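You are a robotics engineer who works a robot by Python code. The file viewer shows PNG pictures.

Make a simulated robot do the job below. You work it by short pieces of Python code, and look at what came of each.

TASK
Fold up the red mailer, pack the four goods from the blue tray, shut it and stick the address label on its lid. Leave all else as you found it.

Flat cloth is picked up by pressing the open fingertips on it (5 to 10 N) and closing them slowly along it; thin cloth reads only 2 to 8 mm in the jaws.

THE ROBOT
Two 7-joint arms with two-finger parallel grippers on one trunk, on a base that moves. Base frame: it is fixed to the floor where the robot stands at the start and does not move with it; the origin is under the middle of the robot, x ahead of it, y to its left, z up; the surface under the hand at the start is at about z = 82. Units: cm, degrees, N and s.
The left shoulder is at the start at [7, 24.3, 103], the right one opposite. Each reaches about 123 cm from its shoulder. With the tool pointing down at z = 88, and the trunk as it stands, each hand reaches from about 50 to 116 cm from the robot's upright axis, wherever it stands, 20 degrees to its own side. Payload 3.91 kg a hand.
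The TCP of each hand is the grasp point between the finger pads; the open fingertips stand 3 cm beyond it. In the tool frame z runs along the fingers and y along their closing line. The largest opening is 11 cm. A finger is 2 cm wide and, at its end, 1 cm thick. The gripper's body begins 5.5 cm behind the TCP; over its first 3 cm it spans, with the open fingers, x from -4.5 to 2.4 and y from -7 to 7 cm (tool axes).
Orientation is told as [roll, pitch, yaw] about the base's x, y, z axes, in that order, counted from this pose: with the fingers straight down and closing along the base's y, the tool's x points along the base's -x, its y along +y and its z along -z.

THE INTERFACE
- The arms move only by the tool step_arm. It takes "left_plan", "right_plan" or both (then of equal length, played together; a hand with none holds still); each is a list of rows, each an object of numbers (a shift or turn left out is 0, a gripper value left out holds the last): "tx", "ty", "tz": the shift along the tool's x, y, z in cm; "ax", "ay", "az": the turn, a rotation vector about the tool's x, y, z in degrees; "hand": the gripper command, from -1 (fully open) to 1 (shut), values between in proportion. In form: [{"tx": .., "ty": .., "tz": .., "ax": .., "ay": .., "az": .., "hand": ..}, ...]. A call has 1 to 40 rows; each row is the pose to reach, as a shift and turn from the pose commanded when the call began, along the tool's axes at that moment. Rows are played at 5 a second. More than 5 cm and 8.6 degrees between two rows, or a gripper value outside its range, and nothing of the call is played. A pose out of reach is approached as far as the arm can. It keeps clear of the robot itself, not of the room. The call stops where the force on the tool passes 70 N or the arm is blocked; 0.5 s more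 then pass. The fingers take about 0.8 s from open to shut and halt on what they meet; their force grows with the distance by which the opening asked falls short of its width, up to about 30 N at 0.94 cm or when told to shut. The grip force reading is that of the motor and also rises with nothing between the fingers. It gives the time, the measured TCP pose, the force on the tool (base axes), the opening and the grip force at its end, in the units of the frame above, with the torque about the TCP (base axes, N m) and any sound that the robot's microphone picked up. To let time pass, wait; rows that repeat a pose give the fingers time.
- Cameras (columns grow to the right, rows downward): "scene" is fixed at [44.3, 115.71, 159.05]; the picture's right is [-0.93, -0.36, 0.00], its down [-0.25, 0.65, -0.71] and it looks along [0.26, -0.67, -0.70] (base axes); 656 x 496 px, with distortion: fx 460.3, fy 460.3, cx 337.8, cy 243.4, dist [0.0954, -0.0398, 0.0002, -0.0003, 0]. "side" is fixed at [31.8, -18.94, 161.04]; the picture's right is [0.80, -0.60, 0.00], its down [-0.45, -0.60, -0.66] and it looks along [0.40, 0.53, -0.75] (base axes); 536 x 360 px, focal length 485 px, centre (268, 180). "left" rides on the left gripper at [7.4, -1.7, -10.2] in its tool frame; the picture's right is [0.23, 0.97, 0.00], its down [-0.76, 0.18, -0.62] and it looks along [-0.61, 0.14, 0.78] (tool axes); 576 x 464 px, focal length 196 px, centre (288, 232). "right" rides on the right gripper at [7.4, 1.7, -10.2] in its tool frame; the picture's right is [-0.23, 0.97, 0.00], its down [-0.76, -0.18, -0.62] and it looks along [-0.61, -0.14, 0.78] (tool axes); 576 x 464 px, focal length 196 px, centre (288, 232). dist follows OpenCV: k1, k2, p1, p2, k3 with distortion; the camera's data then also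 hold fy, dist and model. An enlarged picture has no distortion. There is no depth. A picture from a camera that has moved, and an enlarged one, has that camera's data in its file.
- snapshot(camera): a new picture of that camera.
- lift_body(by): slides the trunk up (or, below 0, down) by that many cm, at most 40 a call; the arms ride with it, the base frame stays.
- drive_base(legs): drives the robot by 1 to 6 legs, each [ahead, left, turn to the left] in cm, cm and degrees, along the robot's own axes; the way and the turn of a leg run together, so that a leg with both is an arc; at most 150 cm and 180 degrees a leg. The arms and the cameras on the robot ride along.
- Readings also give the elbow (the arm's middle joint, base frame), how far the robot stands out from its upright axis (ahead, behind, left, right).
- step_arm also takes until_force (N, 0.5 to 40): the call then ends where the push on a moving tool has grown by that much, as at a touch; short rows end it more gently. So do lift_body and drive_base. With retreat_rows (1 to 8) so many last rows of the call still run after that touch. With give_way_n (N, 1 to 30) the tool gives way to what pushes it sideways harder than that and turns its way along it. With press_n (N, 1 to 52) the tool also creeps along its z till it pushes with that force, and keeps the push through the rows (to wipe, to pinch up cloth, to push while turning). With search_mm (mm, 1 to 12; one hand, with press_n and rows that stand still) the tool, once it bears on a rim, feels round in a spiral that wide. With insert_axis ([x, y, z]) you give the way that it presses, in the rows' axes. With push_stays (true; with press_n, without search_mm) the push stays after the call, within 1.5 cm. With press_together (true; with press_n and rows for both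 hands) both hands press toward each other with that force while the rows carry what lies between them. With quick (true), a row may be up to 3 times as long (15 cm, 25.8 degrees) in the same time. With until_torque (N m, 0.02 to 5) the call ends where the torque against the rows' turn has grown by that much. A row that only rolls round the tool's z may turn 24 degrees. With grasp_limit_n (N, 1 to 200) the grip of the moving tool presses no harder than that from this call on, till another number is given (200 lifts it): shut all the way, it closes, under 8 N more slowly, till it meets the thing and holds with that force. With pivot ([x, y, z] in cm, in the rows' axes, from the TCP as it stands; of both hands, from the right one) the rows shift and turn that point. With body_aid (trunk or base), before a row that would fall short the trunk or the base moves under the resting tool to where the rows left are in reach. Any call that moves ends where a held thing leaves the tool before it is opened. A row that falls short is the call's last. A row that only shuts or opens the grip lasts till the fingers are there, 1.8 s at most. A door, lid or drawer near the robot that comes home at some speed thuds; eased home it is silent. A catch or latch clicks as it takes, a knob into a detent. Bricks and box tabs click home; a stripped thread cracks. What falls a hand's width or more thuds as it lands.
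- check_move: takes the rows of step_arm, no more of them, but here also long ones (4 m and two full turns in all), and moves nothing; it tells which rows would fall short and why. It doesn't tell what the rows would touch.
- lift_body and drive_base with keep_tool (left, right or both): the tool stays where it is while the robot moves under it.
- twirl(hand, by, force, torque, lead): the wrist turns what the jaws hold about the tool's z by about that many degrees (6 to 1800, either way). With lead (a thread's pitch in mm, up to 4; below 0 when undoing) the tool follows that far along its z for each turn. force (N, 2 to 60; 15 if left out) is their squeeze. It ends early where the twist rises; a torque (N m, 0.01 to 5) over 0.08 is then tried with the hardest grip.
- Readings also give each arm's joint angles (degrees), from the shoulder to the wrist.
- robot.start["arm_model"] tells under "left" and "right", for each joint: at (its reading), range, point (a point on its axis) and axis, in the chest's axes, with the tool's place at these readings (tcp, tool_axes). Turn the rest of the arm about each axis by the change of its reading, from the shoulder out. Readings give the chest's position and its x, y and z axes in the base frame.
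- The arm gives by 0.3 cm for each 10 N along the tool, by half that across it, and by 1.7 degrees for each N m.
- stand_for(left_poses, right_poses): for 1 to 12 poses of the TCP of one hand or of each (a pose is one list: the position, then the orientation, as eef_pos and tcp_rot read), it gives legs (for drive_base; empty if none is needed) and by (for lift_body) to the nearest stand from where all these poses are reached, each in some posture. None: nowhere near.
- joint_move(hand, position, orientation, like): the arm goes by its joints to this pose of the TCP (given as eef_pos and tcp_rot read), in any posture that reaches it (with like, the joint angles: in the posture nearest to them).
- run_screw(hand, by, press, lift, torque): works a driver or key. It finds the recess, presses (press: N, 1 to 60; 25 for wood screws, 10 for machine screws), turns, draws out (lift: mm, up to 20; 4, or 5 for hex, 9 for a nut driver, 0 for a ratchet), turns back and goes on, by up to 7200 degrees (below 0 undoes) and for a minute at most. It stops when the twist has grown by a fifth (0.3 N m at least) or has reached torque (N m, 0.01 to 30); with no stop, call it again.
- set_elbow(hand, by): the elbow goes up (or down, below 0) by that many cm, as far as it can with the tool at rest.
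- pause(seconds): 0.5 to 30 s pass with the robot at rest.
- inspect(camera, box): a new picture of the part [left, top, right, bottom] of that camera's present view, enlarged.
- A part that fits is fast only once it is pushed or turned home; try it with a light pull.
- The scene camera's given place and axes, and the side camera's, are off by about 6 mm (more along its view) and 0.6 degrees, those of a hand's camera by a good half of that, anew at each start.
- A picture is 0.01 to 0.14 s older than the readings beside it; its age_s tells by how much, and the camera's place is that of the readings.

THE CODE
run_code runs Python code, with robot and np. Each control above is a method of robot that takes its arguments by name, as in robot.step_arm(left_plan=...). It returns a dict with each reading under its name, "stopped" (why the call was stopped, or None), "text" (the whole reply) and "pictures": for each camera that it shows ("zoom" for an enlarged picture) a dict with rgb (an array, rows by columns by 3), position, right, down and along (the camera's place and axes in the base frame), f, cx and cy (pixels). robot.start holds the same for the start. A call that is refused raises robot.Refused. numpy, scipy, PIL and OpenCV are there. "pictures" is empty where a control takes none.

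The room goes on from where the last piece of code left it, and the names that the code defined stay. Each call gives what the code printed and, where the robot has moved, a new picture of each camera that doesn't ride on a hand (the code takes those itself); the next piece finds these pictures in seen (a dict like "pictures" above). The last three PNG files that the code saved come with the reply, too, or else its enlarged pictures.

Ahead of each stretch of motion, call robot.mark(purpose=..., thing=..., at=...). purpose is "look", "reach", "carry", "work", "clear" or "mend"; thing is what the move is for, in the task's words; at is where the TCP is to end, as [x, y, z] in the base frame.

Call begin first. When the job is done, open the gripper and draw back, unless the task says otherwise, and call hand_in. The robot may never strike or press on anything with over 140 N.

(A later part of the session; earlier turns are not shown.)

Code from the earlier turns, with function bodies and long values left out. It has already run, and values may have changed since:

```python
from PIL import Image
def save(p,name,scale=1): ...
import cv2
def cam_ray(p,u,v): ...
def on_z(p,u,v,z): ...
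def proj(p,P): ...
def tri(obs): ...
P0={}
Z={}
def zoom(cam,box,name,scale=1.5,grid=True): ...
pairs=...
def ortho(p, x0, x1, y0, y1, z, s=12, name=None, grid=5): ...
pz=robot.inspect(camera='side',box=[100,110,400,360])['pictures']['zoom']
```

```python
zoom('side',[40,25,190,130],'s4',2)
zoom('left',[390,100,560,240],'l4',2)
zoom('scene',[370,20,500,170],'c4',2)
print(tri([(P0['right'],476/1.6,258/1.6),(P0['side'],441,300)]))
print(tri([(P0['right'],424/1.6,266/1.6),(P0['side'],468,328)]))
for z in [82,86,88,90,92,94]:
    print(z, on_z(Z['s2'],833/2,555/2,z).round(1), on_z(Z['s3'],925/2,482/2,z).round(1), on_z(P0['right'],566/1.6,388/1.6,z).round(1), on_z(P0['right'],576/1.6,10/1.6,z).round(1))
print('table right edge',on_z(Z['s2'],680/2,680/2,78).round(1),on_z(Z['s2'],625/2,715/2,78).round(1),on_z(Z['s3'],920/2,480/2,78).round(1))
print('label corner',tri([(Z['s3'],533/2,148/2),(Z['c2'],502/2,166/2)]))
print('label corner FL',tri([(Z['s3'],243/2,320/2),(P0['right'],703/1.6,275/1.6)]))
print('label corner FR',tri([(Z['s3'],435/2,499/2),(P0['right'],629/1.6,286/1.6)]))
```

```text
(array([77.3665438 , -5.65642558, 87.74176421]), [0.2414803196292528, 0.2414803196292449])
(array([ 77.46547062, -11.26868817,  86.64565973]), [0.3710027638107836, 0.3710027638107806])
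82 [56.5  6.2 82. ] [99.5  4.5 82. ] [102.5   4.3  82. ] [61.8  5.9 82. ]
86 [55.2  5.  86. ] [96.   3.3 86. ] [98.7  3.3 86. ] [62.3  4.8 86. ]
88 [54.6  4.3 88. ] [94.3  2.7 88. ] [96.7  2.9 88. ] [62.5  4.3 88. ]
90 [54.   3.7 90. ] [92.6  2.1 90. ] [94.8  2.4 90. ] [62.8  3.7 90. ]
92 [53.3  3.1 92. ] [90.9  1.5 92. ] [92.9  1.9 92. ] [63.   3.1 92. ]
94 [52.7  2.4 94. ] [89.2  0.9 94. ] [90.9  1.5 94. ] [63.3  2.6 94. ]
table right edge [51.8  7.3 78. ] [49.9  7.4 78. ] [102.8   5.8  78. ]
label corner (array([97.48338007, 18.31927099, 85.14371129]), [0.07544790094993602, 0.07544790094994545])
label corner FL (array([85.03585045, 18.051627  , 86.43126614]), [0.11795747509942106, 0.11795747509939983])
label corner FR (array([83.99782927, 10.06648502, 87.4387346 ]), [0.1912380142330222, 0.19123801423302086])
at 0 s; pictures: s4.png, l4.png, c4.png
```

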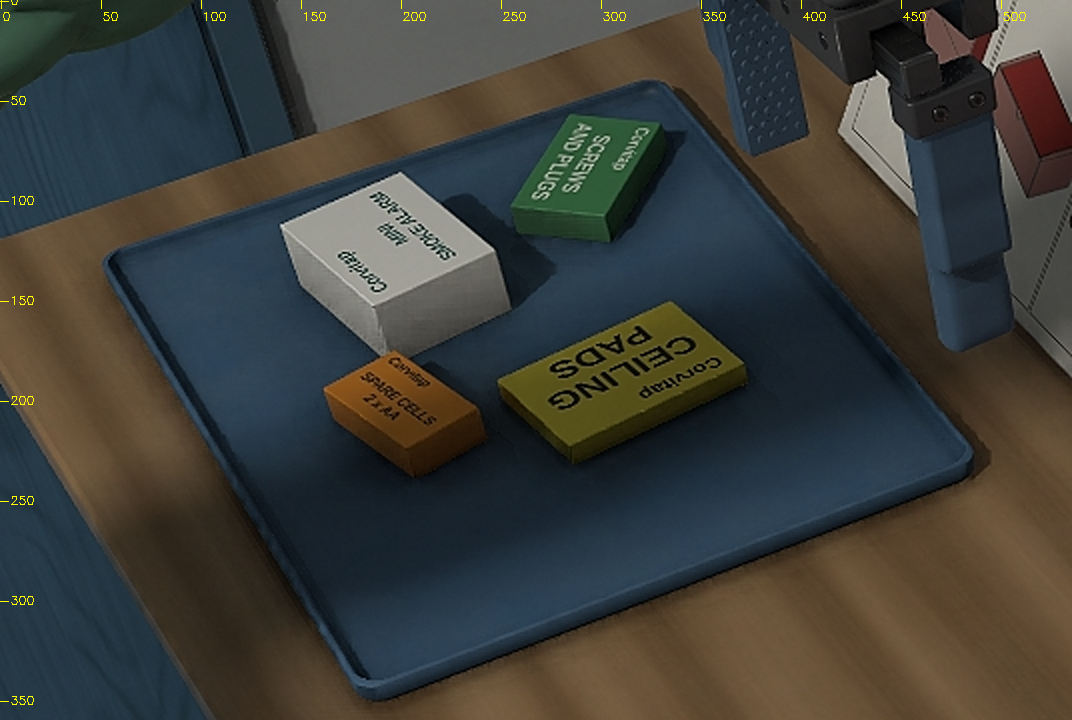

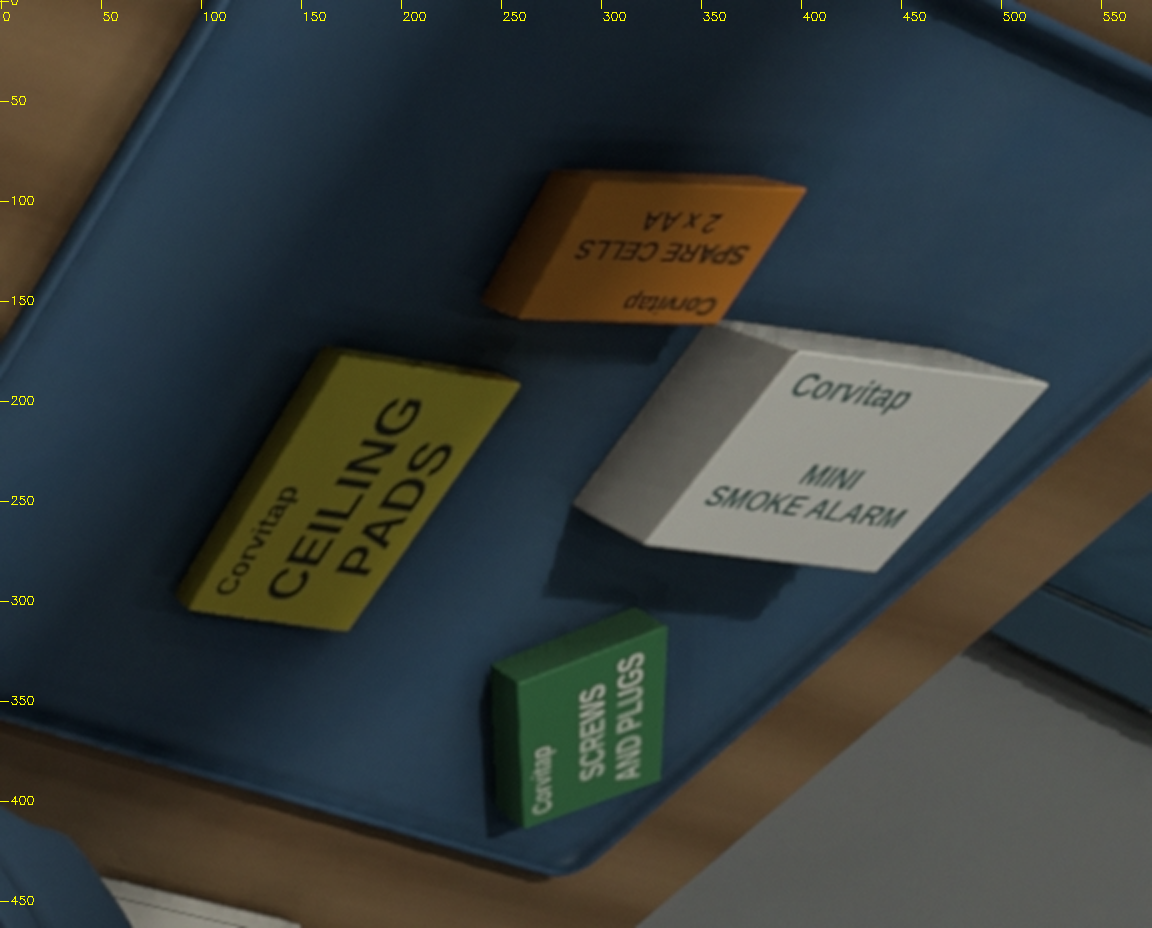

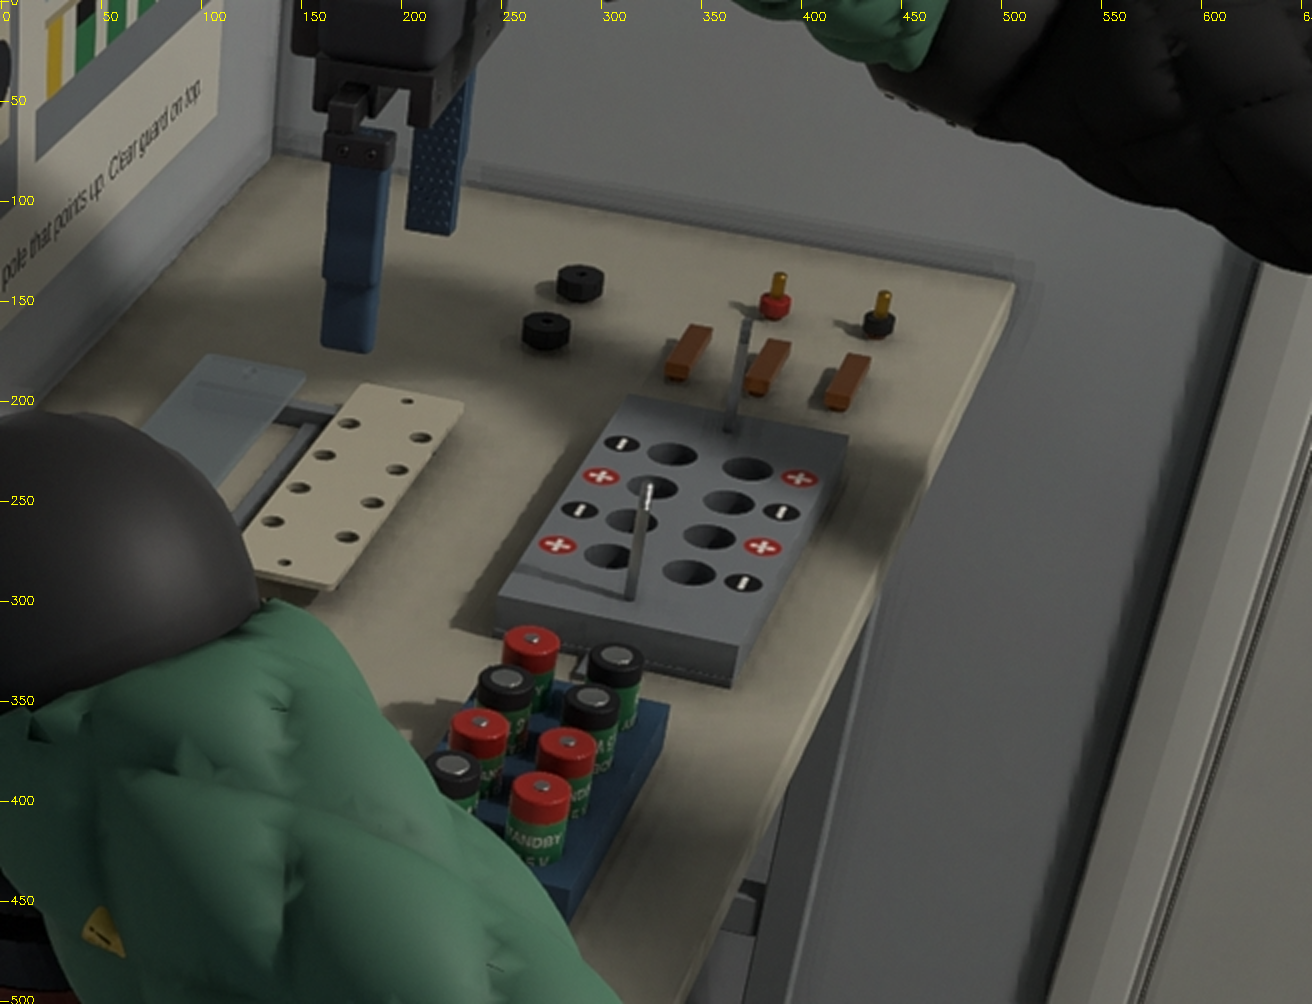

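```python
import time
from scipy.spatial.transform import Rotation as Rot, Slerp
from scipy.optimize import least_squares
R0=np.diag([-1.,1,-1])
def Rx(a): return Rot.from_euler('x',a,degrees=True).as_matrix()
def Ry(a): return Rot.from_euler('y',a,degrees=True).as_matrix()
def Rz(a): return Rot.from_euler('z',a,degrees=True).as_matrix()
def Rax(ax,a): return Rot.from_rotvec(np.radians(a)*np.array(ax,float)/np.linalg.norm(ax)).as_matrix()
def rpy2R(r): return Rot.from_euler('xyz',r,degrees=True).as_matrix()@R0
def R2rpy(R): return Rot.from_matrix(R@R0.T).as_euler('xyz',degrees=True)
AM=robot.start['arm_model']
def fk(side,q,chest,CA=np.eye(3)):
    m=AM[side]; R=np.eye(3); t=np.zeros(3); pts=[]
    for i in range(7):
        a=np.array(m['axis'][i]); p=np.array(m['point'][i])
        pts.append(R@p+t)
        Ri=Rax(a,q[i]-m['at'][i]); t=t+R@(p-Ri@p); R=R@Ri
    P=R@np.array(m['tcp'])+t; RR=R@np.array(m['tool_axes']).T
    return CA@P+chest, CA@RR, [CA@p+chest for p in pts]
def ik(side,P,R,chest,q0,w=0.02):
    rg=np.array(AM[side]['range'])
    def f(q):
        p,r,_=fk(side,q,chest)
        return np.r_[p-P, np.degrees(Rot.from_matrix(r@R.T).as_rotvec())*0.5, w*(q-q0)]
    s=least_squares(f,np.clip(q0,rg[:,0]+.1,rg[:,1]-.1),bounds=(rg[:,0],rg[:,1]))
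    return s.x, np.linalg.norm(s.fun[:6])
st=robot.start
print(fk('left',st['left_joint angles'],np.array(st['chest position']),np.array(st['chest axes']).T)[0])
print('cabinet foot',on_z(P0['side'],2,214,0).round(0),on_z(P0['side'],85,178,0).round(0))
print('floor seen', on_z(P0['scene'],655,495,0).round(0), on_z(P0['scene'],655,300,0).round(0))
# blank corners from the fine views
for nm,(k,u,v) in {'FL':('s1',325,533),'BL':('s1',672,335),'FR':('s2',368,335),'BR':('s2',763,62),'earFLroot':('s1',152,637),'earFRroot':('s2',160,473),'spineL1F':('s1',229,410),'spineL1B':('s1',569,228),'spineL2F':('s1',225,391),'innerLF':('s1',147,285),'innerLB':('s1',450,129),'tabL':('s1',185,259),'slotF1':('s1',381,510),'slotF2':('s1',386,516),'slotF3':('s1',458,473),'earL1':('s1',100,545),'earL2':('s1',101,490),'earL3':('s1',220,425),'spineR1F':('s2',517,523),'spineR2F':('s2',541,531),'innerRF':('s2',708,717),'edge1':('s1',0,288),'edge2':('s1',100,465)}.items():
    print(nm,on_z(Z[k],u/2-.25,v/2-.25,78.1).round(2))
```

```text
[ 63.60474712  58.37257949 107.82415441]
cabinet foot [ 17. 146.   0.] [ 53. 144.   0.]
floor seen [-28.  33.   0.] [-36. -51.   0.]
FL [49.72 46.02 78.1 ]
BL [65.95 46.5  78.1 ]
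FR [50.58 21.89 78.1 ]
BR [66.73 22.37 78.1 ]
earFLroot [42.24 45.57 78.1 ]
earFRroot [43.02 21.82 78.1 ]
spineL1F [49.58 53.85 78.1 ]
spineL1B [65.75 54.26 78.1 ]
spineL2F [49.91 54.85 78.1 ]
innerLF [49.95 62.07 78.1 ]
innerLB [64.72 62.57 78.1 ]
tabL [51.89 62.47 78.1 ]
slotF1 [51.99 45.7  78.1 ]
slotF2 [52.   45.33 78.1 ]
slotF3 [55.3 45.5 78.1]
earL1 [42.54 50.72 78.1 ]
earL2 [43.73 53.18 78.1 ]
earL3 [48.94 53.36 78.1 ]
spineR1F [50.75 13.99 78.1 ]
spineR2F [51.18 13.35 78.1 ]
innerRF [51.76  5.9  78.1 ]
edge1 [44.98 65.61 78.1 ]
edge2 [44.24 54.36 78.1 ]
at 0 s; pictures: none, as the robot has not moved
```

```python
class Box: pass
B=Box(); B.c=np.array([58.25,34.2,78.1]); B.yaw=1.9
def bp(u,v,w): return B.c+Rz(B.yaw)@np.array([u,v,w],float)
def bR(R): return Rz(B.yaw)@R
def frame(z,x):
    z=np.array(z,float); z/=np.linalg.norm(z); x=np.array(x,float); x-=z*(x@z); x/=np.linalg.norm(x)
    return np.stack([x,np.cross(z,x),z],1)
def margin(side,q):
    rg=np.array(AM[side]['range']); return np.minimum(q-rg[:,0],rg[:,1]-q).min()
keysL=[(bp(-8,9,20),rpy2R([0,0,60])),(bp(-17,9,1),Ry(-75)@Rz(90)@R0),(bp(-8,9,7),Rz(90)@R0),(bp(-3,9,6),Ry(25)@Rz(90)@R0),(bp(-4,8,7),Rz(-55)@R0),(bp(12,18,4),Rx(-50)@R0),(bp(12,12,6),Ry(50)@R0),(bp(4,12,6),Ry(-35)@R0),(bp(0,26,5),Rx(-70)@R0),(bp(0,11,4),R0)]
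keysR=[(bp(4,-7,3),Rx(15)@R0),(bp(-8,-16,7),Rz(-90)@R0),(bp(-4,-8,7),Rz(55)@R0),(bp(8,-18,6),Rx(35)@Rz(-90)@R0),(bp(4,-12,6),Ry(-20)@R0),(bp(0,-11,4),R0)]
for bx,h in [(0,20),(-10,15),(-10,25),(0,32)]:
    chest=np.array([0.94+bx,35.3,102.82+h]); print('stand',bx,h)
    for side,keys in (('left',keysL),('right',keysR)):
        q=np.array(AM[side]['at'])
        for P,R in keys:
            for _ in range(2): q,e=ik(side,P,R,chest,q)
            print(' ',side,q.round(0),round(e,2),round(margin(side,q)),fk(side,q,chest)[2][3].round(0))
```

```text
stand 0 20
  left [  65.   40.  -72.  136.   78. -104.  151.] 0.0 8 [ 47.  92. 106.]
  left [ 13.  41. -81. 137. -55. -87. 172.] 0.01 0 [17. 92. 81.]
  left [  33.   33.  -54.  131.   52. -115.  164.] 0.0 0 [34. 87. 85.]
  left [  42.   33.  -58.  115.   80. -115.  164.] 0.0 0 [40. 86. 89.]
  left [ 58.  40. -79. 127.  65. -96.  28.] 0.0 17 [ 45.  91. 101.]
  left [ 37.  50. -52. 105.  99. -59.  32.] 0.0 39 [31. 99. 95.]
  left [  63.   30.  -78.   83.  109. -115.   59.] 0.0 0 [ 51.  83. 102.]
  left [ 54.  45. -81. 129.  25. -87.  82.] 0.0 15 [ 40.  95. 100.]
  left [ -1.  37.  -5. 114. 104. -79.  21.] 0.0 30 [10. 91. 79.]
  left [  29.   30.  -45.  122.   46. -115.   60.] 0.0 0 [33. 84. 82.]
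  right [  57.   43.  -78.  116. -111.   76. -110.] 0.0 28 [ 43. -24. 101.]
  right [  48.   52.  -69.  133. -117.   97.  -15.] 0.0 11 [ 35. -29. 100.]
  right [  65.   43.  -86.  127. -113.   90. -151.] 0.0 17 [ 46. -23. 105.]
  right [ 54.  56. -72. 112. -89.  59. -44.] 0.0 32 [ 34. -32. 105.]
  right [  72.   46.  -96.  125. -131.   79.  -96.] 0.0 19 [ 45. -26. 110.]
  right [  71.   45.  -95.  122. -111.   82. -101.] 0.0 22 [ 46. -25. 109.]
stand -10 15
  left [  73.   39.  -73.  124.   83. -102.  142.] 0.0 13 [ 40.  91. 107.]
  left [ 28.  41. -81. 136. -40. -89. 172.] 0.0 0 [18. 92. 81.]
  left [  42.   32.  -52.  122.   59. -115.  160.] 0.0 0 [31. 85. 85.]
  left [  53.   31.  -60.  104.   85. -115.  159.] 0.0 0 [37. 84. 91.]
  left [ 64.  37. -76. 117.  71. -97.  21.] 0.0 18 [ 38.  89. 100.]
  left [ 45.  44. -51.  93. 102. -67.  30.] 0.0 48 [28. 95. 91.]
  left [  76.   24.  -91.   67.  117. -115.   49.] 0.0 0 [ 47.  78. 106.]
  left [ 68.  44. -86. 120.  36. -80.  80.] 0.0 24 [ 36.  94. 103.]
  left [ 16.  45. -20. 105. 113. -71.  21.] 0.0 39 [12. 97. 82.]
  left [  44.   32.  -52.  112.   57. -110.   61.] 0.0 5 [32. 85. 86.]
  right [  62.   39.  -75.  105. -104.   80. -117.] 0.0 35 [ 37. -20.  98.]
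  right [  57.   48.  -69.  123. -110.   98.  -20.] 0.0 17 [ 30. -27.  98.]
  right [  69.   40.  -82.  117. -106.   93. -160.] 0.0 12 [ 38. -21. 103.]
  right [ 60.  50. -70. 100. -83.  66. -49.] 0.0 44 [ 30. -29. 101.]
  right [  77.   43.  -93.  115. -123.   78. -104.] 0.0 29 [ 38. -24. 109.]
  right [  76.   41.  -92.  111. -104.   84. -109.] 0.0 31 [ 39. -22. 107.]
stand -10 25
  left [  62.   39.  -72.  123.   72. -101.  139.] 0.0 14 [ 37.  90. 108.]
  left [ 10.  38. -68. 127. -50. -74. 172.] 0.01 0 [ 6. 90. 84.]
  left [  28.   26.  -45.  118.   42. -115.  147.] 0.0 0 [23. 81. 85.]
  left [  43.   28.  -56.   99.   73. -115.  152.] 0.0 0 [32. 82. 93.]
  left [ 57.  37. -78. 112.  63. -92.  17.] 0.0 23 [ 36.  89. 104.]
  left [ 38.  40. -49.  87.  98. -66.  23.] 0.0 49 [26. 92. 96.]
  left [  67.   21.  -85.   60.  107. -115.   44.] 0.0 0 [ 45.  75. 109.]
  left [ 55.  42. -81. 115.  26. -77.  77.] 0.0 29 [ 32.  93. 104.]
  left [ 11.  37. -16.  98. 106. -76.  13.] 0.0 39 [ 9. 91. 86.]
  left [  34.   28.  -48.  107.   45. -107.   53.] 0.0 8 [27. 82. 89.]
  right [  57.   38.  -78.  100. -109.   73. -120.] 0.0 42 [ 35. -19. 104.]
  right [  48.   47.  -69.  119. -119.   94.  -24.] 0.0 21 [ 28. -26. 103.]
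  right [  64.   39.  -86.  112. -113.   86. -162.] 0.0 10 [ 37. -21. 109.]
  right [ 54.  48. -71.  96. -86.  61. -54.] 0.0 48 [ 29. -27. 106.]
  right [  71.   42.  -96.  110. -130.   72. -104.] 0.0 34 [ 37. -23. 114.]
  right [  69.   40.  -94.  106. -110.   78. -111.] 0.0 37 [ 38. -21. 112.]
stand 0 32
  left [  49.   40.  -71.  132.   62. -103.  144.] 0.0 12 [ 41.  91. 108.]
  left [-16.  31. -53. 124. -68. -60. 172.] 0.03 0 [-4. 85. 89.]
  left [  11.   23.  -40.  124.   28. -115.  142.] 0.0 0 [20. 78. 86.]
  left [  29.   28.  -52.  108.   64. -115.  153.] 0.0 0 [33. 83. 94.]
  left [ 48.  39. -80. 120.  54. -90.  23.] 0.0 24 [ 41.  90. 106.]
  left [ 28.  44. -48.  96.  95. -59.  23.] 0.0 48 [ 28.  95. 100.]
  left [  53.   26.  -73.   74.   96. -115.   52.] 0.0 0 [ 48.  80. 106.]
  left [ 39.  43. -77. 121.  14. -80.  78.] 0.0 23 [ 35.  93. 103.]
  left [ -4.  32.  -7. 103. 100. -79.   9.] 0.0 36 [ 8. 88. 89.]
  left [  16.   25.  -40.  114.   32. -109.   48.] 0.0 6 [24. 80. 88.]
  right [  51.   41.  -82.  109. -117.   68. -114.] 0.0 35 [ 41. -22. 108.]
  right [  37.   49.  -70.  126. -129.   91.  -20.] 0.0 18 [ 31. -28. 106.]
  right [  59.   41.  -93.  120. -122.   82. -154.] 0.0 18 [ 44. -22. 113.]
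  right [ 46.  53. -73. 105. -93.  53. -50.] 0.0 39 [ 34. -30. 111.]
  right [  63.   44.  -99.  118. -141.   73.  -95.] 0.0 23 [ 44. -24. 116.]
  right [  63.   42.  -98.  114. -120.   76. -103.] 0.0 30 [ 45. -23. 115.]
at 0 s; pictures: none, as the robot has not moved
```

```python
ST={}
def upd(r):
    ST.update({k:v for k,v in r.items() if k!='pictures'}); return r
def pose(side): return np.array(ST[side+'_eef_pos'],float), rpy2R(ST[side+'_tcp_rot'])
def brief(r,sides=('left','right')):
    print('t',r.get('clock'),'stopped:',r.get('stopped'))
    for s in sides:
        if s+'_eef_pos' in r: print(' ',s,r[s+'_eef_pos'],r[s+'_tcp_rot'],'F',r[s+'_contact_force'],'T',r[s+'_torque'],'w',r[s+'_gripper_width'],'g',r[s+'_grip_force'],'q',np.round(r[s+'_joint angles']).astype(int).tolist(),'el',np.round(r[s+'_elbow']).astype(int).tolist())
    known=('clock','left_','right_','trunk travel','robot x','stands out','chest ')
    ex=[l for l in r['text'].split('\n') if not l.startswith(known)]
    ex2=[l for l in r['text'].split('\n') if 'mean' in l]
    if ex or ex2: print('  >>',' | '.join(dict.fromkeys(ex+ex2)))
upd(robot.start)
robot.mark(purpose='reach',thing='red mailer',at=[64.4,58.7,107.1])
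r=upd(robot.lift_body(by=22,keep_tool='both')); brief(r)
r=upd(robot.drive_base(legs=[[-10,35,0]],keep_tool='left')); brief(r); print(r['text'])
```

```text
t 4.0 stopped: None
  left [64.53, 58.68, 107.04] [0.0, 0.1, 0.0] F [0.4, 0.8, -0.4] T [-0.04, -0.03, 0.03] w 10.99 g 0.0 q [75, 83, -72, 110, 89, -94, 27] el [17, 77, 123]
  right [73.65, -6.31, 108.99] [-0.1, 0.1, 0.0] F [0.0, 0.2, 0.0] T [-0.01, -0.01, 0.0] w 10.97 g 0.0 q [79, 34, -72, 107, -96, 104, -109] el [53, -52, 117]
t 11.7 stopped: None
  left [64.83, 57.98, 107.03] [-0.2, 0.1, -0.2] F [0.6, -0.5, 0.1] T [0.03, -0.01, 0.0] w 10.99 g 0.0 q [80, 50, -75, 109, 86, -99, 58] el [35, 98, 119]
  right [63.91, 27.84, 109.11] [-0.2, 0.1, -0.2] F [0.9, 0.1, -0.1] T [-0.06, -0.01, 0.0] w 10.97 g 0.0 q [79, 34, -72, 107, -96, 104, -109] el [44, -17, 117]
clock: 11.7
left_eef_pos: [64.83, 57.98, 107.03]
left_tcp_rot: [-0.2, 0.1, -0.2]
left_contact_force: [0.6, -0.5, 0.1]
left_torque: [0.03, -0.01, 0.0]
left_gripper_width: 10.99
left_grip_force: 0.0
left_joint angles: [80.1, 50.1, -75.0, 109.4, 86.0, -98.8, 58.0]
left_elbow: [34.61, 97.87, 119.43]
right_eef_pos: [63.91, 27.84, 109.11]
right_tcp_rot: [-0.2, 0.1, -0.2]
right_contact_force: [0.9, 0.1, -0.1]
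right_torque: [-0.06, -0.01, 0.0]
right_gripper_width: 10.97
right_grip_force: 0.0
right_joint angles: [79.0, 33.6, -71.8, 107.0, -95.9, 104.0, -108.8]
right_elbow: [43.54, -16.65, 116.91]
trunk travel left (down, up): [-69.3, 24.7]
robot x, y, heading: [-9.67, 34.36, -0.4]
stands out: [80.5, 27.0, 72.6, 59.9]
chest position: [-8.57, 34.57, 124.83]
chest axes: [[0.9999, -0.0027, -0.0104], [0.0027, 1.0, -0.001], [0.0104, 0.0009, 0.9999]]
at 12 s; pictures: scene, side
```

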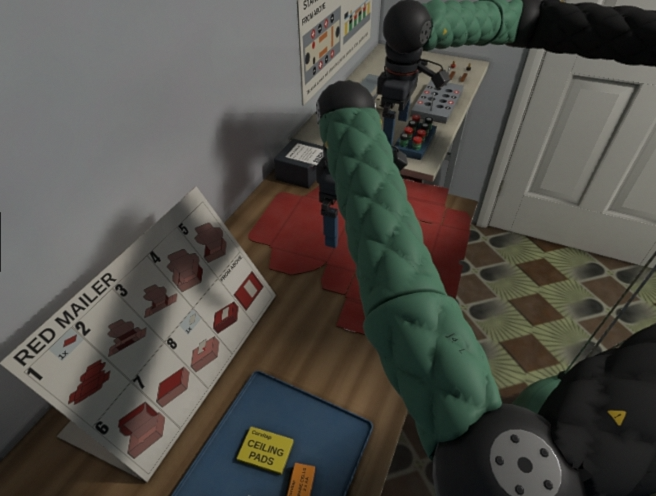

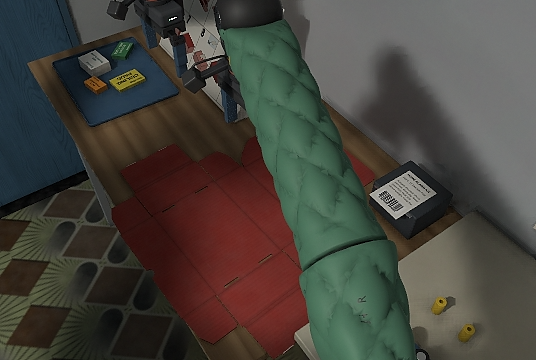

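```python
HIST=[]
def snap(cam,name=None,scale=2):
    r=robot.snapshot(camera=cam); p=r['pictures'][cam]; p['cam']=cam
    if cam in('left','right'): p['tcp']=pose(cam)
    if name:
        Z[name]=p; save(p,name+'.png',scale)
    return p
snap('left','l1'); snap('right','r1')
zoom('side',[130,0,290,130],'s5',2)
```

```text
at 12 s; pictures: l1.png, r1.png, s5.png
```

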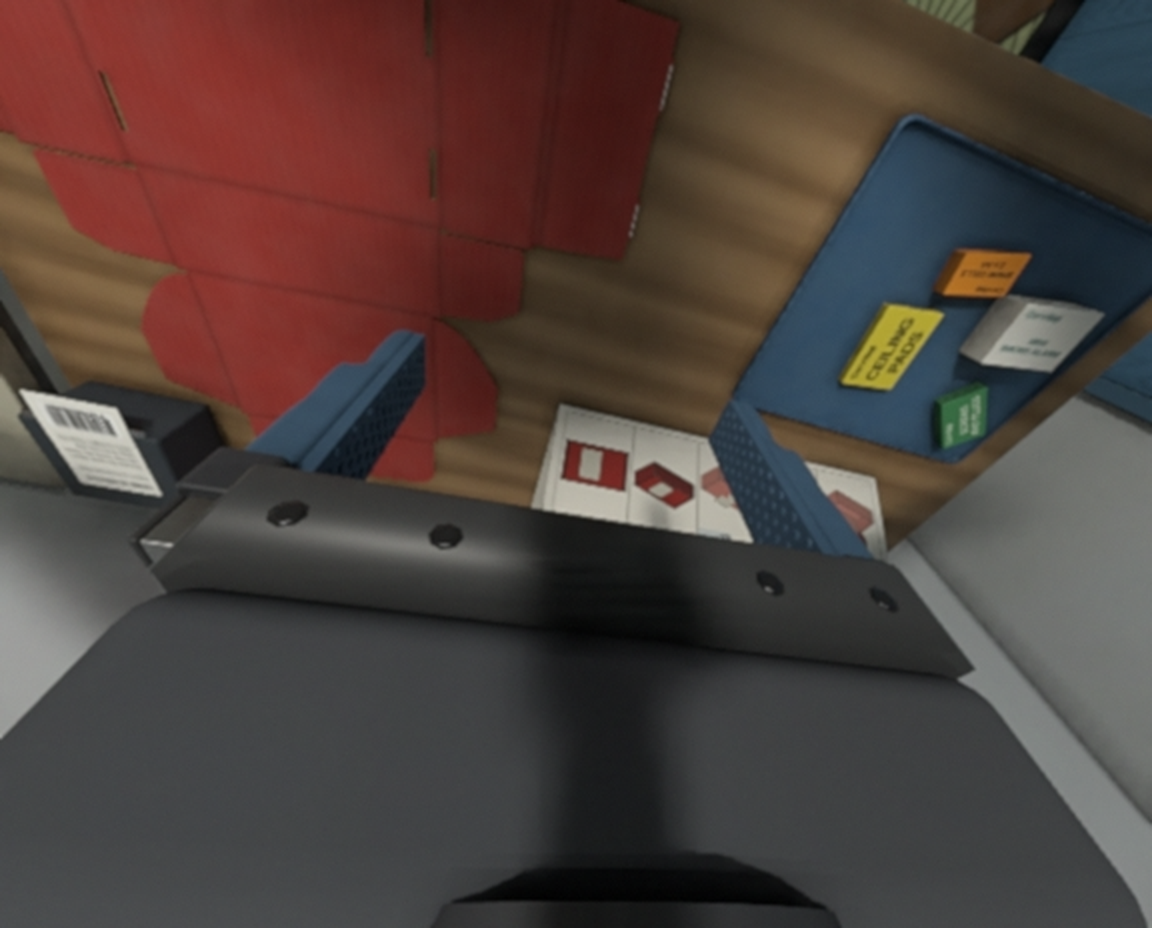

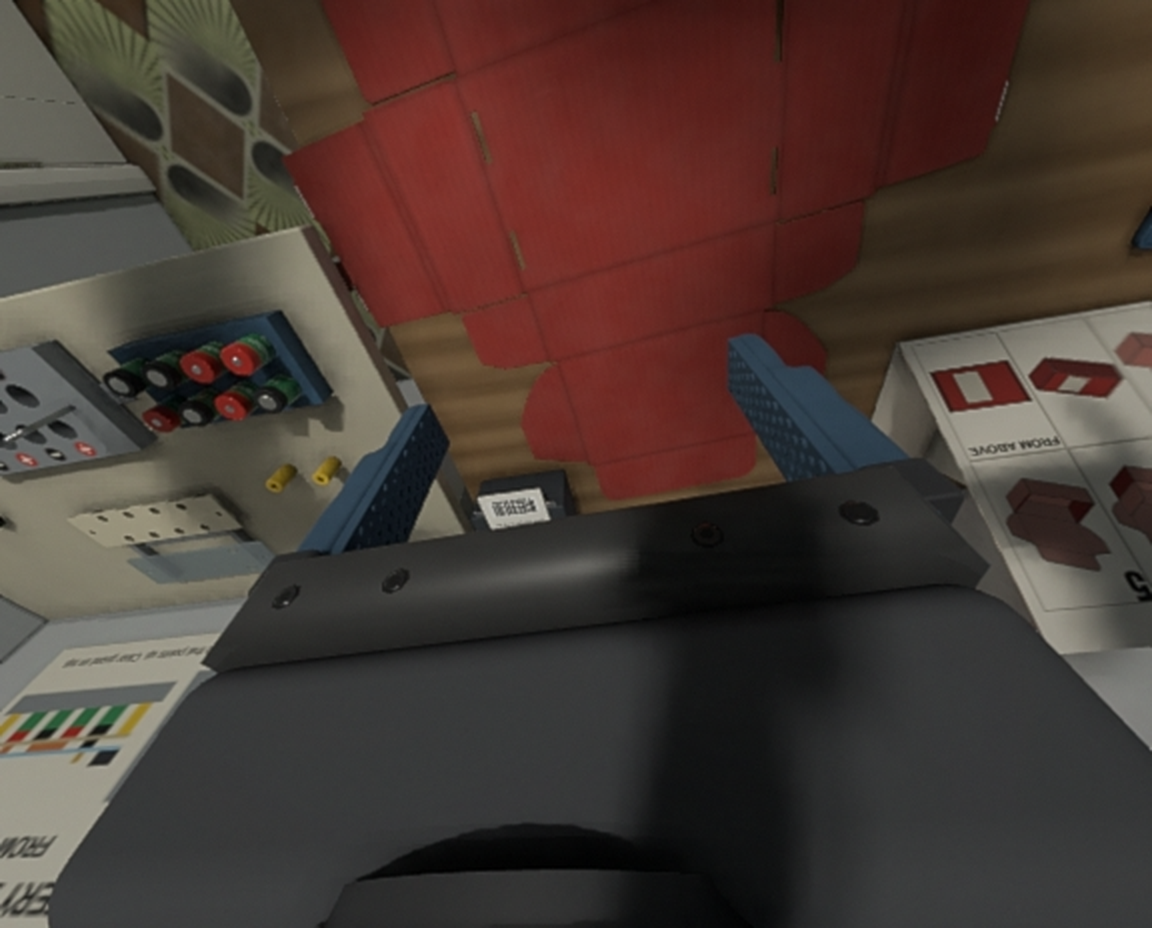

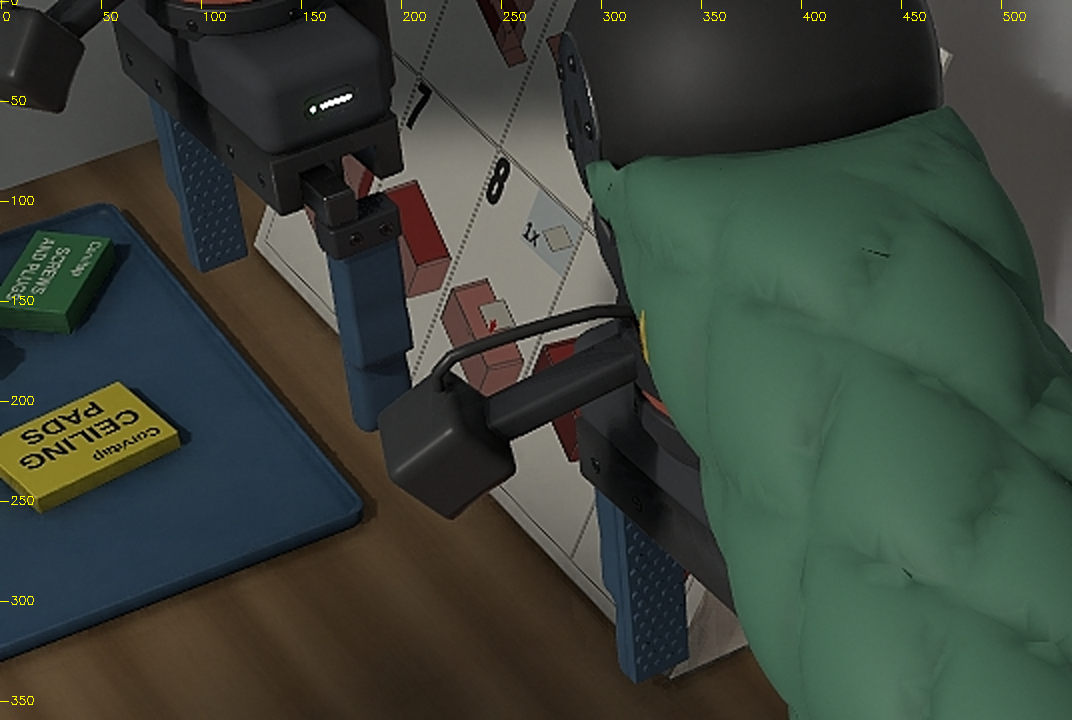

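```python
def hzoom(cam,box,name,scale=2):
    p=zoom(cam,box,name,scale); p['cam']=cam
    if cam in('left','right'): p['tcp']=pose(cam)
    return p
for k in Z:
    if 'cam' not in Z[k]:
        Z[k]['cam']={'s':'side','c':'scene','l':'left','r':'right'}[k[0]]
hzoom('right',[130,10,330,230],'r2'); hzoom('right',[330,0,530,220],'r3'); hzoom('left',[170,0,380,230],'l2')
```

```text
at 12 s; pictures: r2.png, r3.png, l2.png
```

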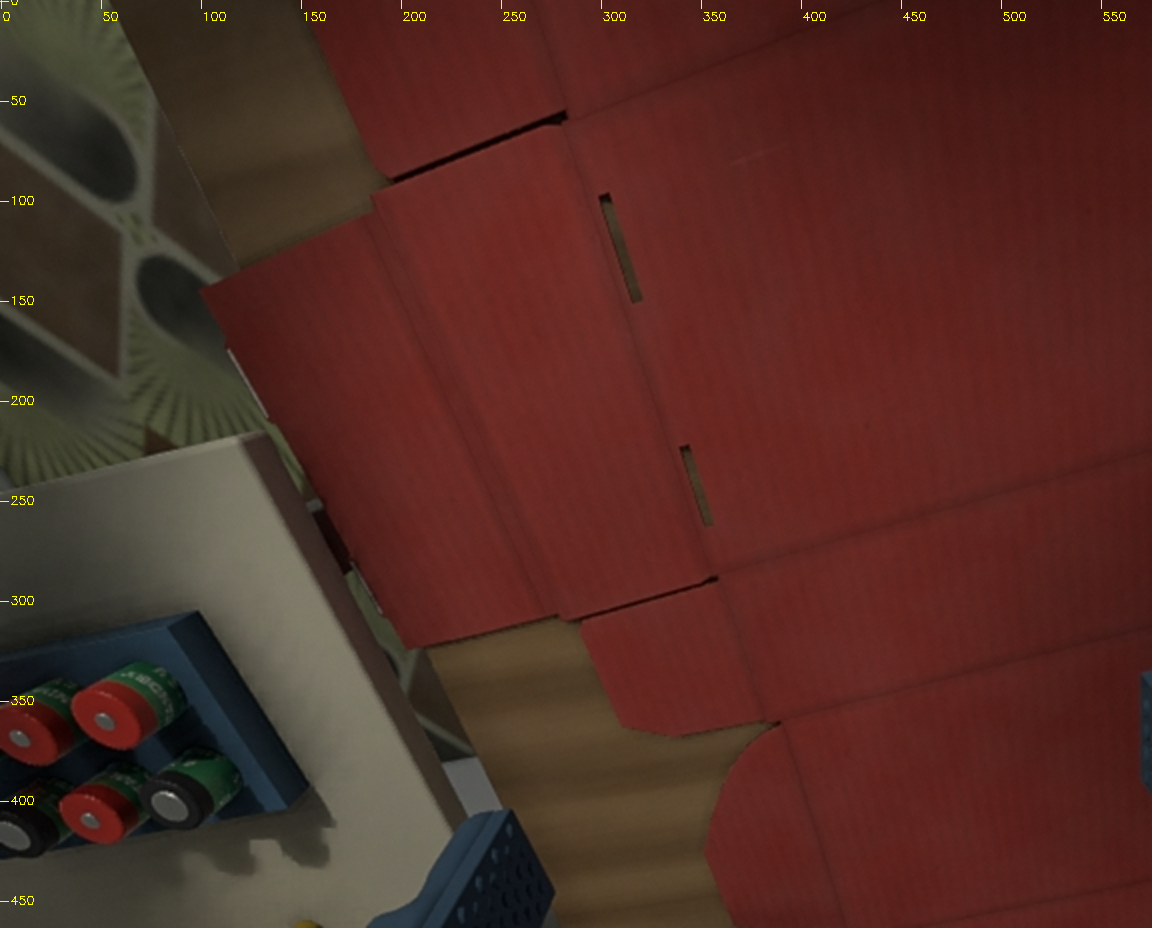

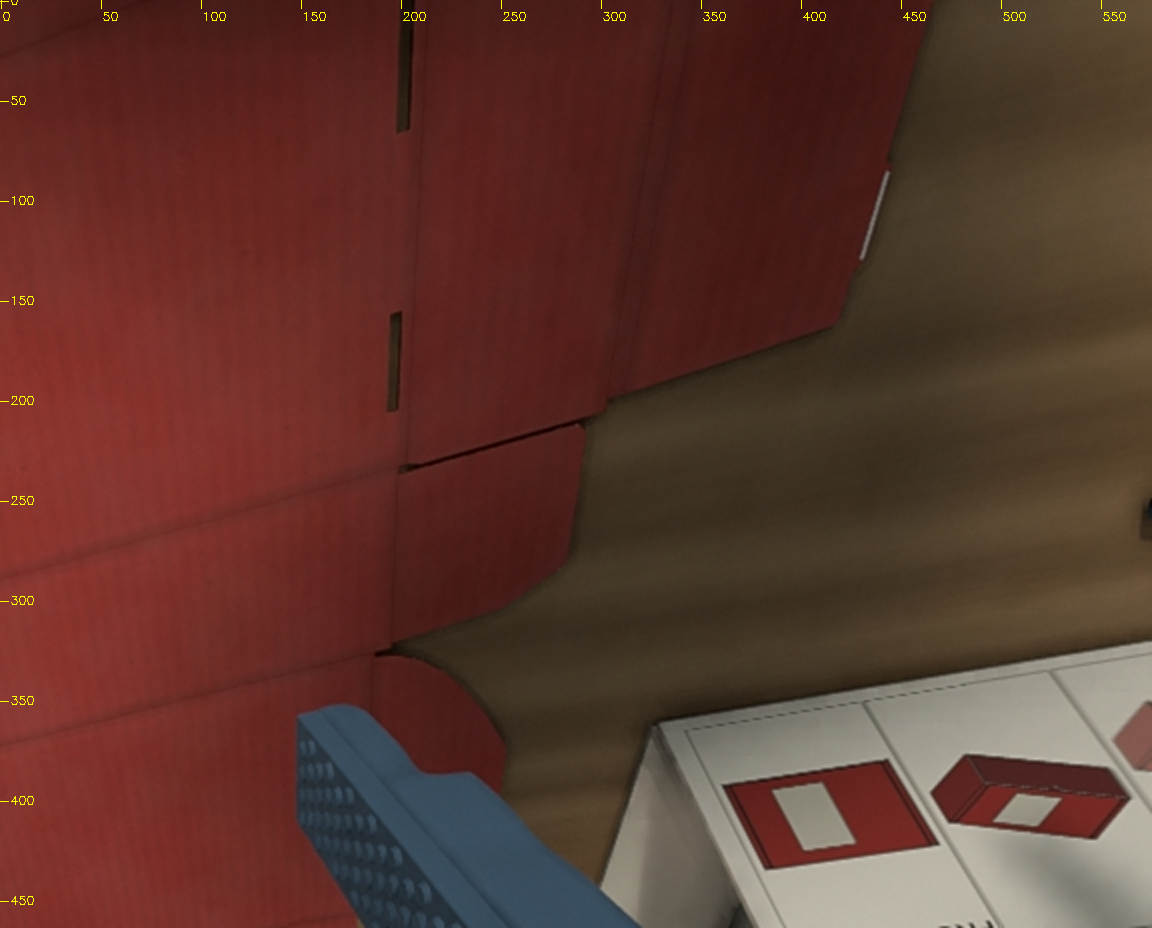

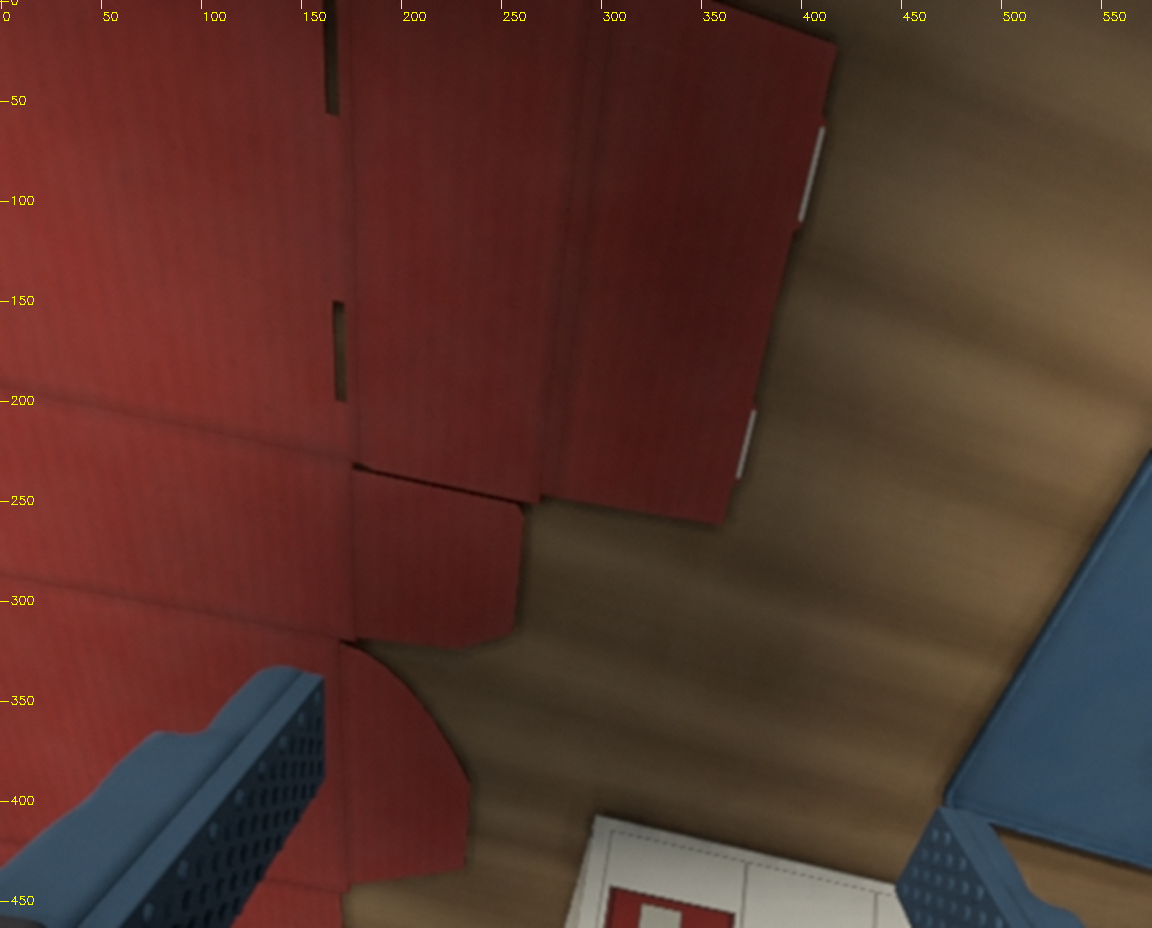

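```python
def corr(p,C=None):
    C=C or CAL; d=C[p['cam']]; q=dict(p)
    M=np.stack([p['right'],p['down'],p['along']],1); U,_,Vt=np.linalg.svd(M); M=U@Vt
    q['position']=np.array(p['position'])+M@d[:3]
    M=M@Rot.from_rotvec(np.radians(d[3:])).as_matrix()
    q['right'],q['down'],q['along']=M.T
    return q
h=lambda u,v:(u/2-.25,v/2-.25)
OBS={ 'FL':[('s1',325,533),('c1',948,466)],'BL':[('s1',671,335),('c1',431,327),('r3',400,469),('l2',354,466),('c2',941,892)],
'FR':[('s2',362,333),('r2',567,117)],'BR':[('s2',759,61),('r2',717,579),('l1',135,167)],
'iLF':[('s1',147,285),('c1',797,893),('l2',835,45)],'iLB':[('s1',450,129),('c1',281,740),('r3',837,323),('l2',722,523)],
'iRF':[('s2',708,717),('r2',200,289)],'iRB':[('r2',410,647)],
'oRF':[('s2',517,523),('r2',371,197)],'oRB':[('s2',919,226),('r2',563,620)],'oLB':[('s1',569,228),('c1',350,517),('r3',605,412),('l2',540,502)],'oLF':[('s1',229,410),('c1',889,668)],
'lidL':[('s1',835,261),('c1',205,248),('r3',375,655),('l2',339,640),('c2',758,827)],'lidR':[('r2',781,723),('l1',187,271)],
'slRF':[('s2',455,254),('r2',620,248)],'slRB':[('s2',659,113),('r2',696,485),('l1',113,100)],'slLB':[('s1',598,388),('c1',557,348),('r3',394,361),('l2',340,351)],'slLF':[('s1',420,491),('c1',825,418)],
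'dustR':[('s3',262,494),('r1',537,457)],'eFL':[('s1',152,637),('c1',1195,531)],'eFR':[('s2',160,473)],'tuckL':[('c2',401,733),('l2',350,886)],'tuckR':[('s3',168,304),('c2',607,410)]}
TIP=[('l2',(1,-5.5,3),324,677),('l2',(-1,-5.5,3),325,775),('l2',(1,5.5,3),938,808),('l2',(-1,5.5,3),895,888),
     ('r3',(1,5.5,3),297,714),('r3',(-1,5.5,3),298,822),('r2',(1,-5.5,3),512,811),('r2',(-1,-5.5,3),555,891)]
FIX=[('s5',pose('left'),(1,5.5,3),203,272),('s5',pose('left'),(-1,5.5,3),247,257),('s5',pose('right'),(1,5.5,3),637,683),('s5',pose('right'),(-1,5.5,3),688,660)]
cams=['side','scene','left','right']; names=list(OBS)
def unpack(x):
    return {c:x[6*i:6*i+6] for i,c in enumerate(cams)}, x[24], x[25], x[26:].reshape(-1,2)
def res(x):
    C,z0,pw,pts=unpack(x); out=[]
    for c in cams:
        s=(0.6,0.6) if c in('side','scene') else (0.35,0.35)
        out+=list(C[c][:3]/s[0])+list(C[c][3:]/s[1])
    out.append((pw-1)/0.1)
    cc={k:corr(Z[k],C) for k in {o[0] for n in names for o in OBS[n]}|{'s5'}}
    for n,pt in zip(names,pts):
        for k,u,v in OBS[n]: out+=list((proj(cc[k],[pt[0],pt[1],z0])[0]-h(u,v))/(1.0))
    for k,t,u,v in TIP:
        P,R=Z[k]['tcp']; t=np.array(t,float); t[0]*=pw; out+=list((proj(cc[k],P+R@t)[0]-h(u,v))/2.5)
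    for k,(P,R),t,u,v in FIX:
        t=np.array(t,float); t[0]*=pw; out+=list((proj(cc[k],P+R@t)[0]-h(u,v))/2.5)
    return np.array(out)
x0=np.r_[np.zeros(24),78.1,1,np.concatenate([on_z(Z[OBS[n][0][0]],*h(*OBS[n][0][1:]),78.1)[:2] for n in names])]
s=least_squares(res,x0,loss='soft_l1'); CAL,z0,pw,pts=unpack(s.x)
print({c:CAL[c].round(2).tolist() for c in cams},z0,pw, np.sqrt(np.mean(s.fun[25:]**2)))
print(s.fun[-24:].round(1))
cov=np.linalg.inv(s.jac.T@s.jac); print('sd',np.sqrt(np.diag(cov))[24:28])
PT=dict(zip(names,pts))
c=(PT['FL']+PT['FR']+PT['BL']+PT['BR'])/4; d=(PT['iLF']+PT['iLB']-PT['iRF']-PT['iRB']); yaw=np.degrees(np.arctan2(-d[0],d[1])); print(c,yaw)
for n in names: print(n,PT[n].round(2),(Rz(-yaw)[:2,:2]@(PT[n]-c)).round(2))
```

```text
{'side': [-0.08, 0.17, 0.21, -0.11, 0.14, -0.12], 'scene': [-0.07, 0.14, -0.99, 0.22, 0.39, -0.44], 'left': [0.04, 0.35, 0.63, -0.11, -0.4, 0.05], 'right': [-0.19, 0.27, 0.32, -0.02, 0.11, -0.21]} 78.06895643421223 0.9432710312074862 0.5004372284577048
[ 0.7 -0.1  0.7  0.3 -0.5 -0.2 -0.6 -0.  -0.2  0.7 -0.6 -0.3 -0.2 -0.3
  0.   0.4 -0.5 -0.  -0.1 -0.5 -0.4 -0.1 -0.3 -0.5]
sd [0.236953   0.03399939 0.12121394 0.12495686]
[58.14575576 33.74891791] 1.76471617689175
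FL [49.69 45.42] [-8.09 11.93]
BL [65.83 45.85] [ 8.05 11.86]
FR [50.47 21.63] [ -8.05 -11.87]
BR [66.6  22.09] [  8.09 -11.92]
iLF [49.96 61.38] [-7.33 27.87]
iLB [64.55 61.86] [ 7.27 27.9 ]
iRF [51.72  5.58] [ -7.29 -27.96]
iRB [66.23  6.21] [  7.23 -27.78]
oRF [50.77 13.63] [ -7.99 -19.88]
oRB [66.79 14.09] [  8.03 -19.91]
oLB [65.55 53.75] [ 8.02 19.76]
oLF [49.51 53.25] [-8.03 19.75]
lidL [73.54 45.26] [15.74 11.03]
lidR [74.26 23.17] [ 15.78 -11.07]
slRF [54.29 22.15] [ -4.21 -11.47]
slRB [62.62 22.4 ] [  4.13 -11.48]
slLB [61.93 45.27] [ 4.14 11.4 ]
slLF [53.59 44.97] [-4.21 11.36]
dustR [86.67 16.84] [ 27.99 -17.78]
eFL [42.34 45.13] [-15.45  11.87]
eFR [43.03 21.41] [-15.49 -11.87]
tuckL [88.64 45.77] [30.85 11.08]
tuckR [89.56 23.79] [ 31.1  -10.92]
at 12 s; pictures: none, as the robot has not moved
```

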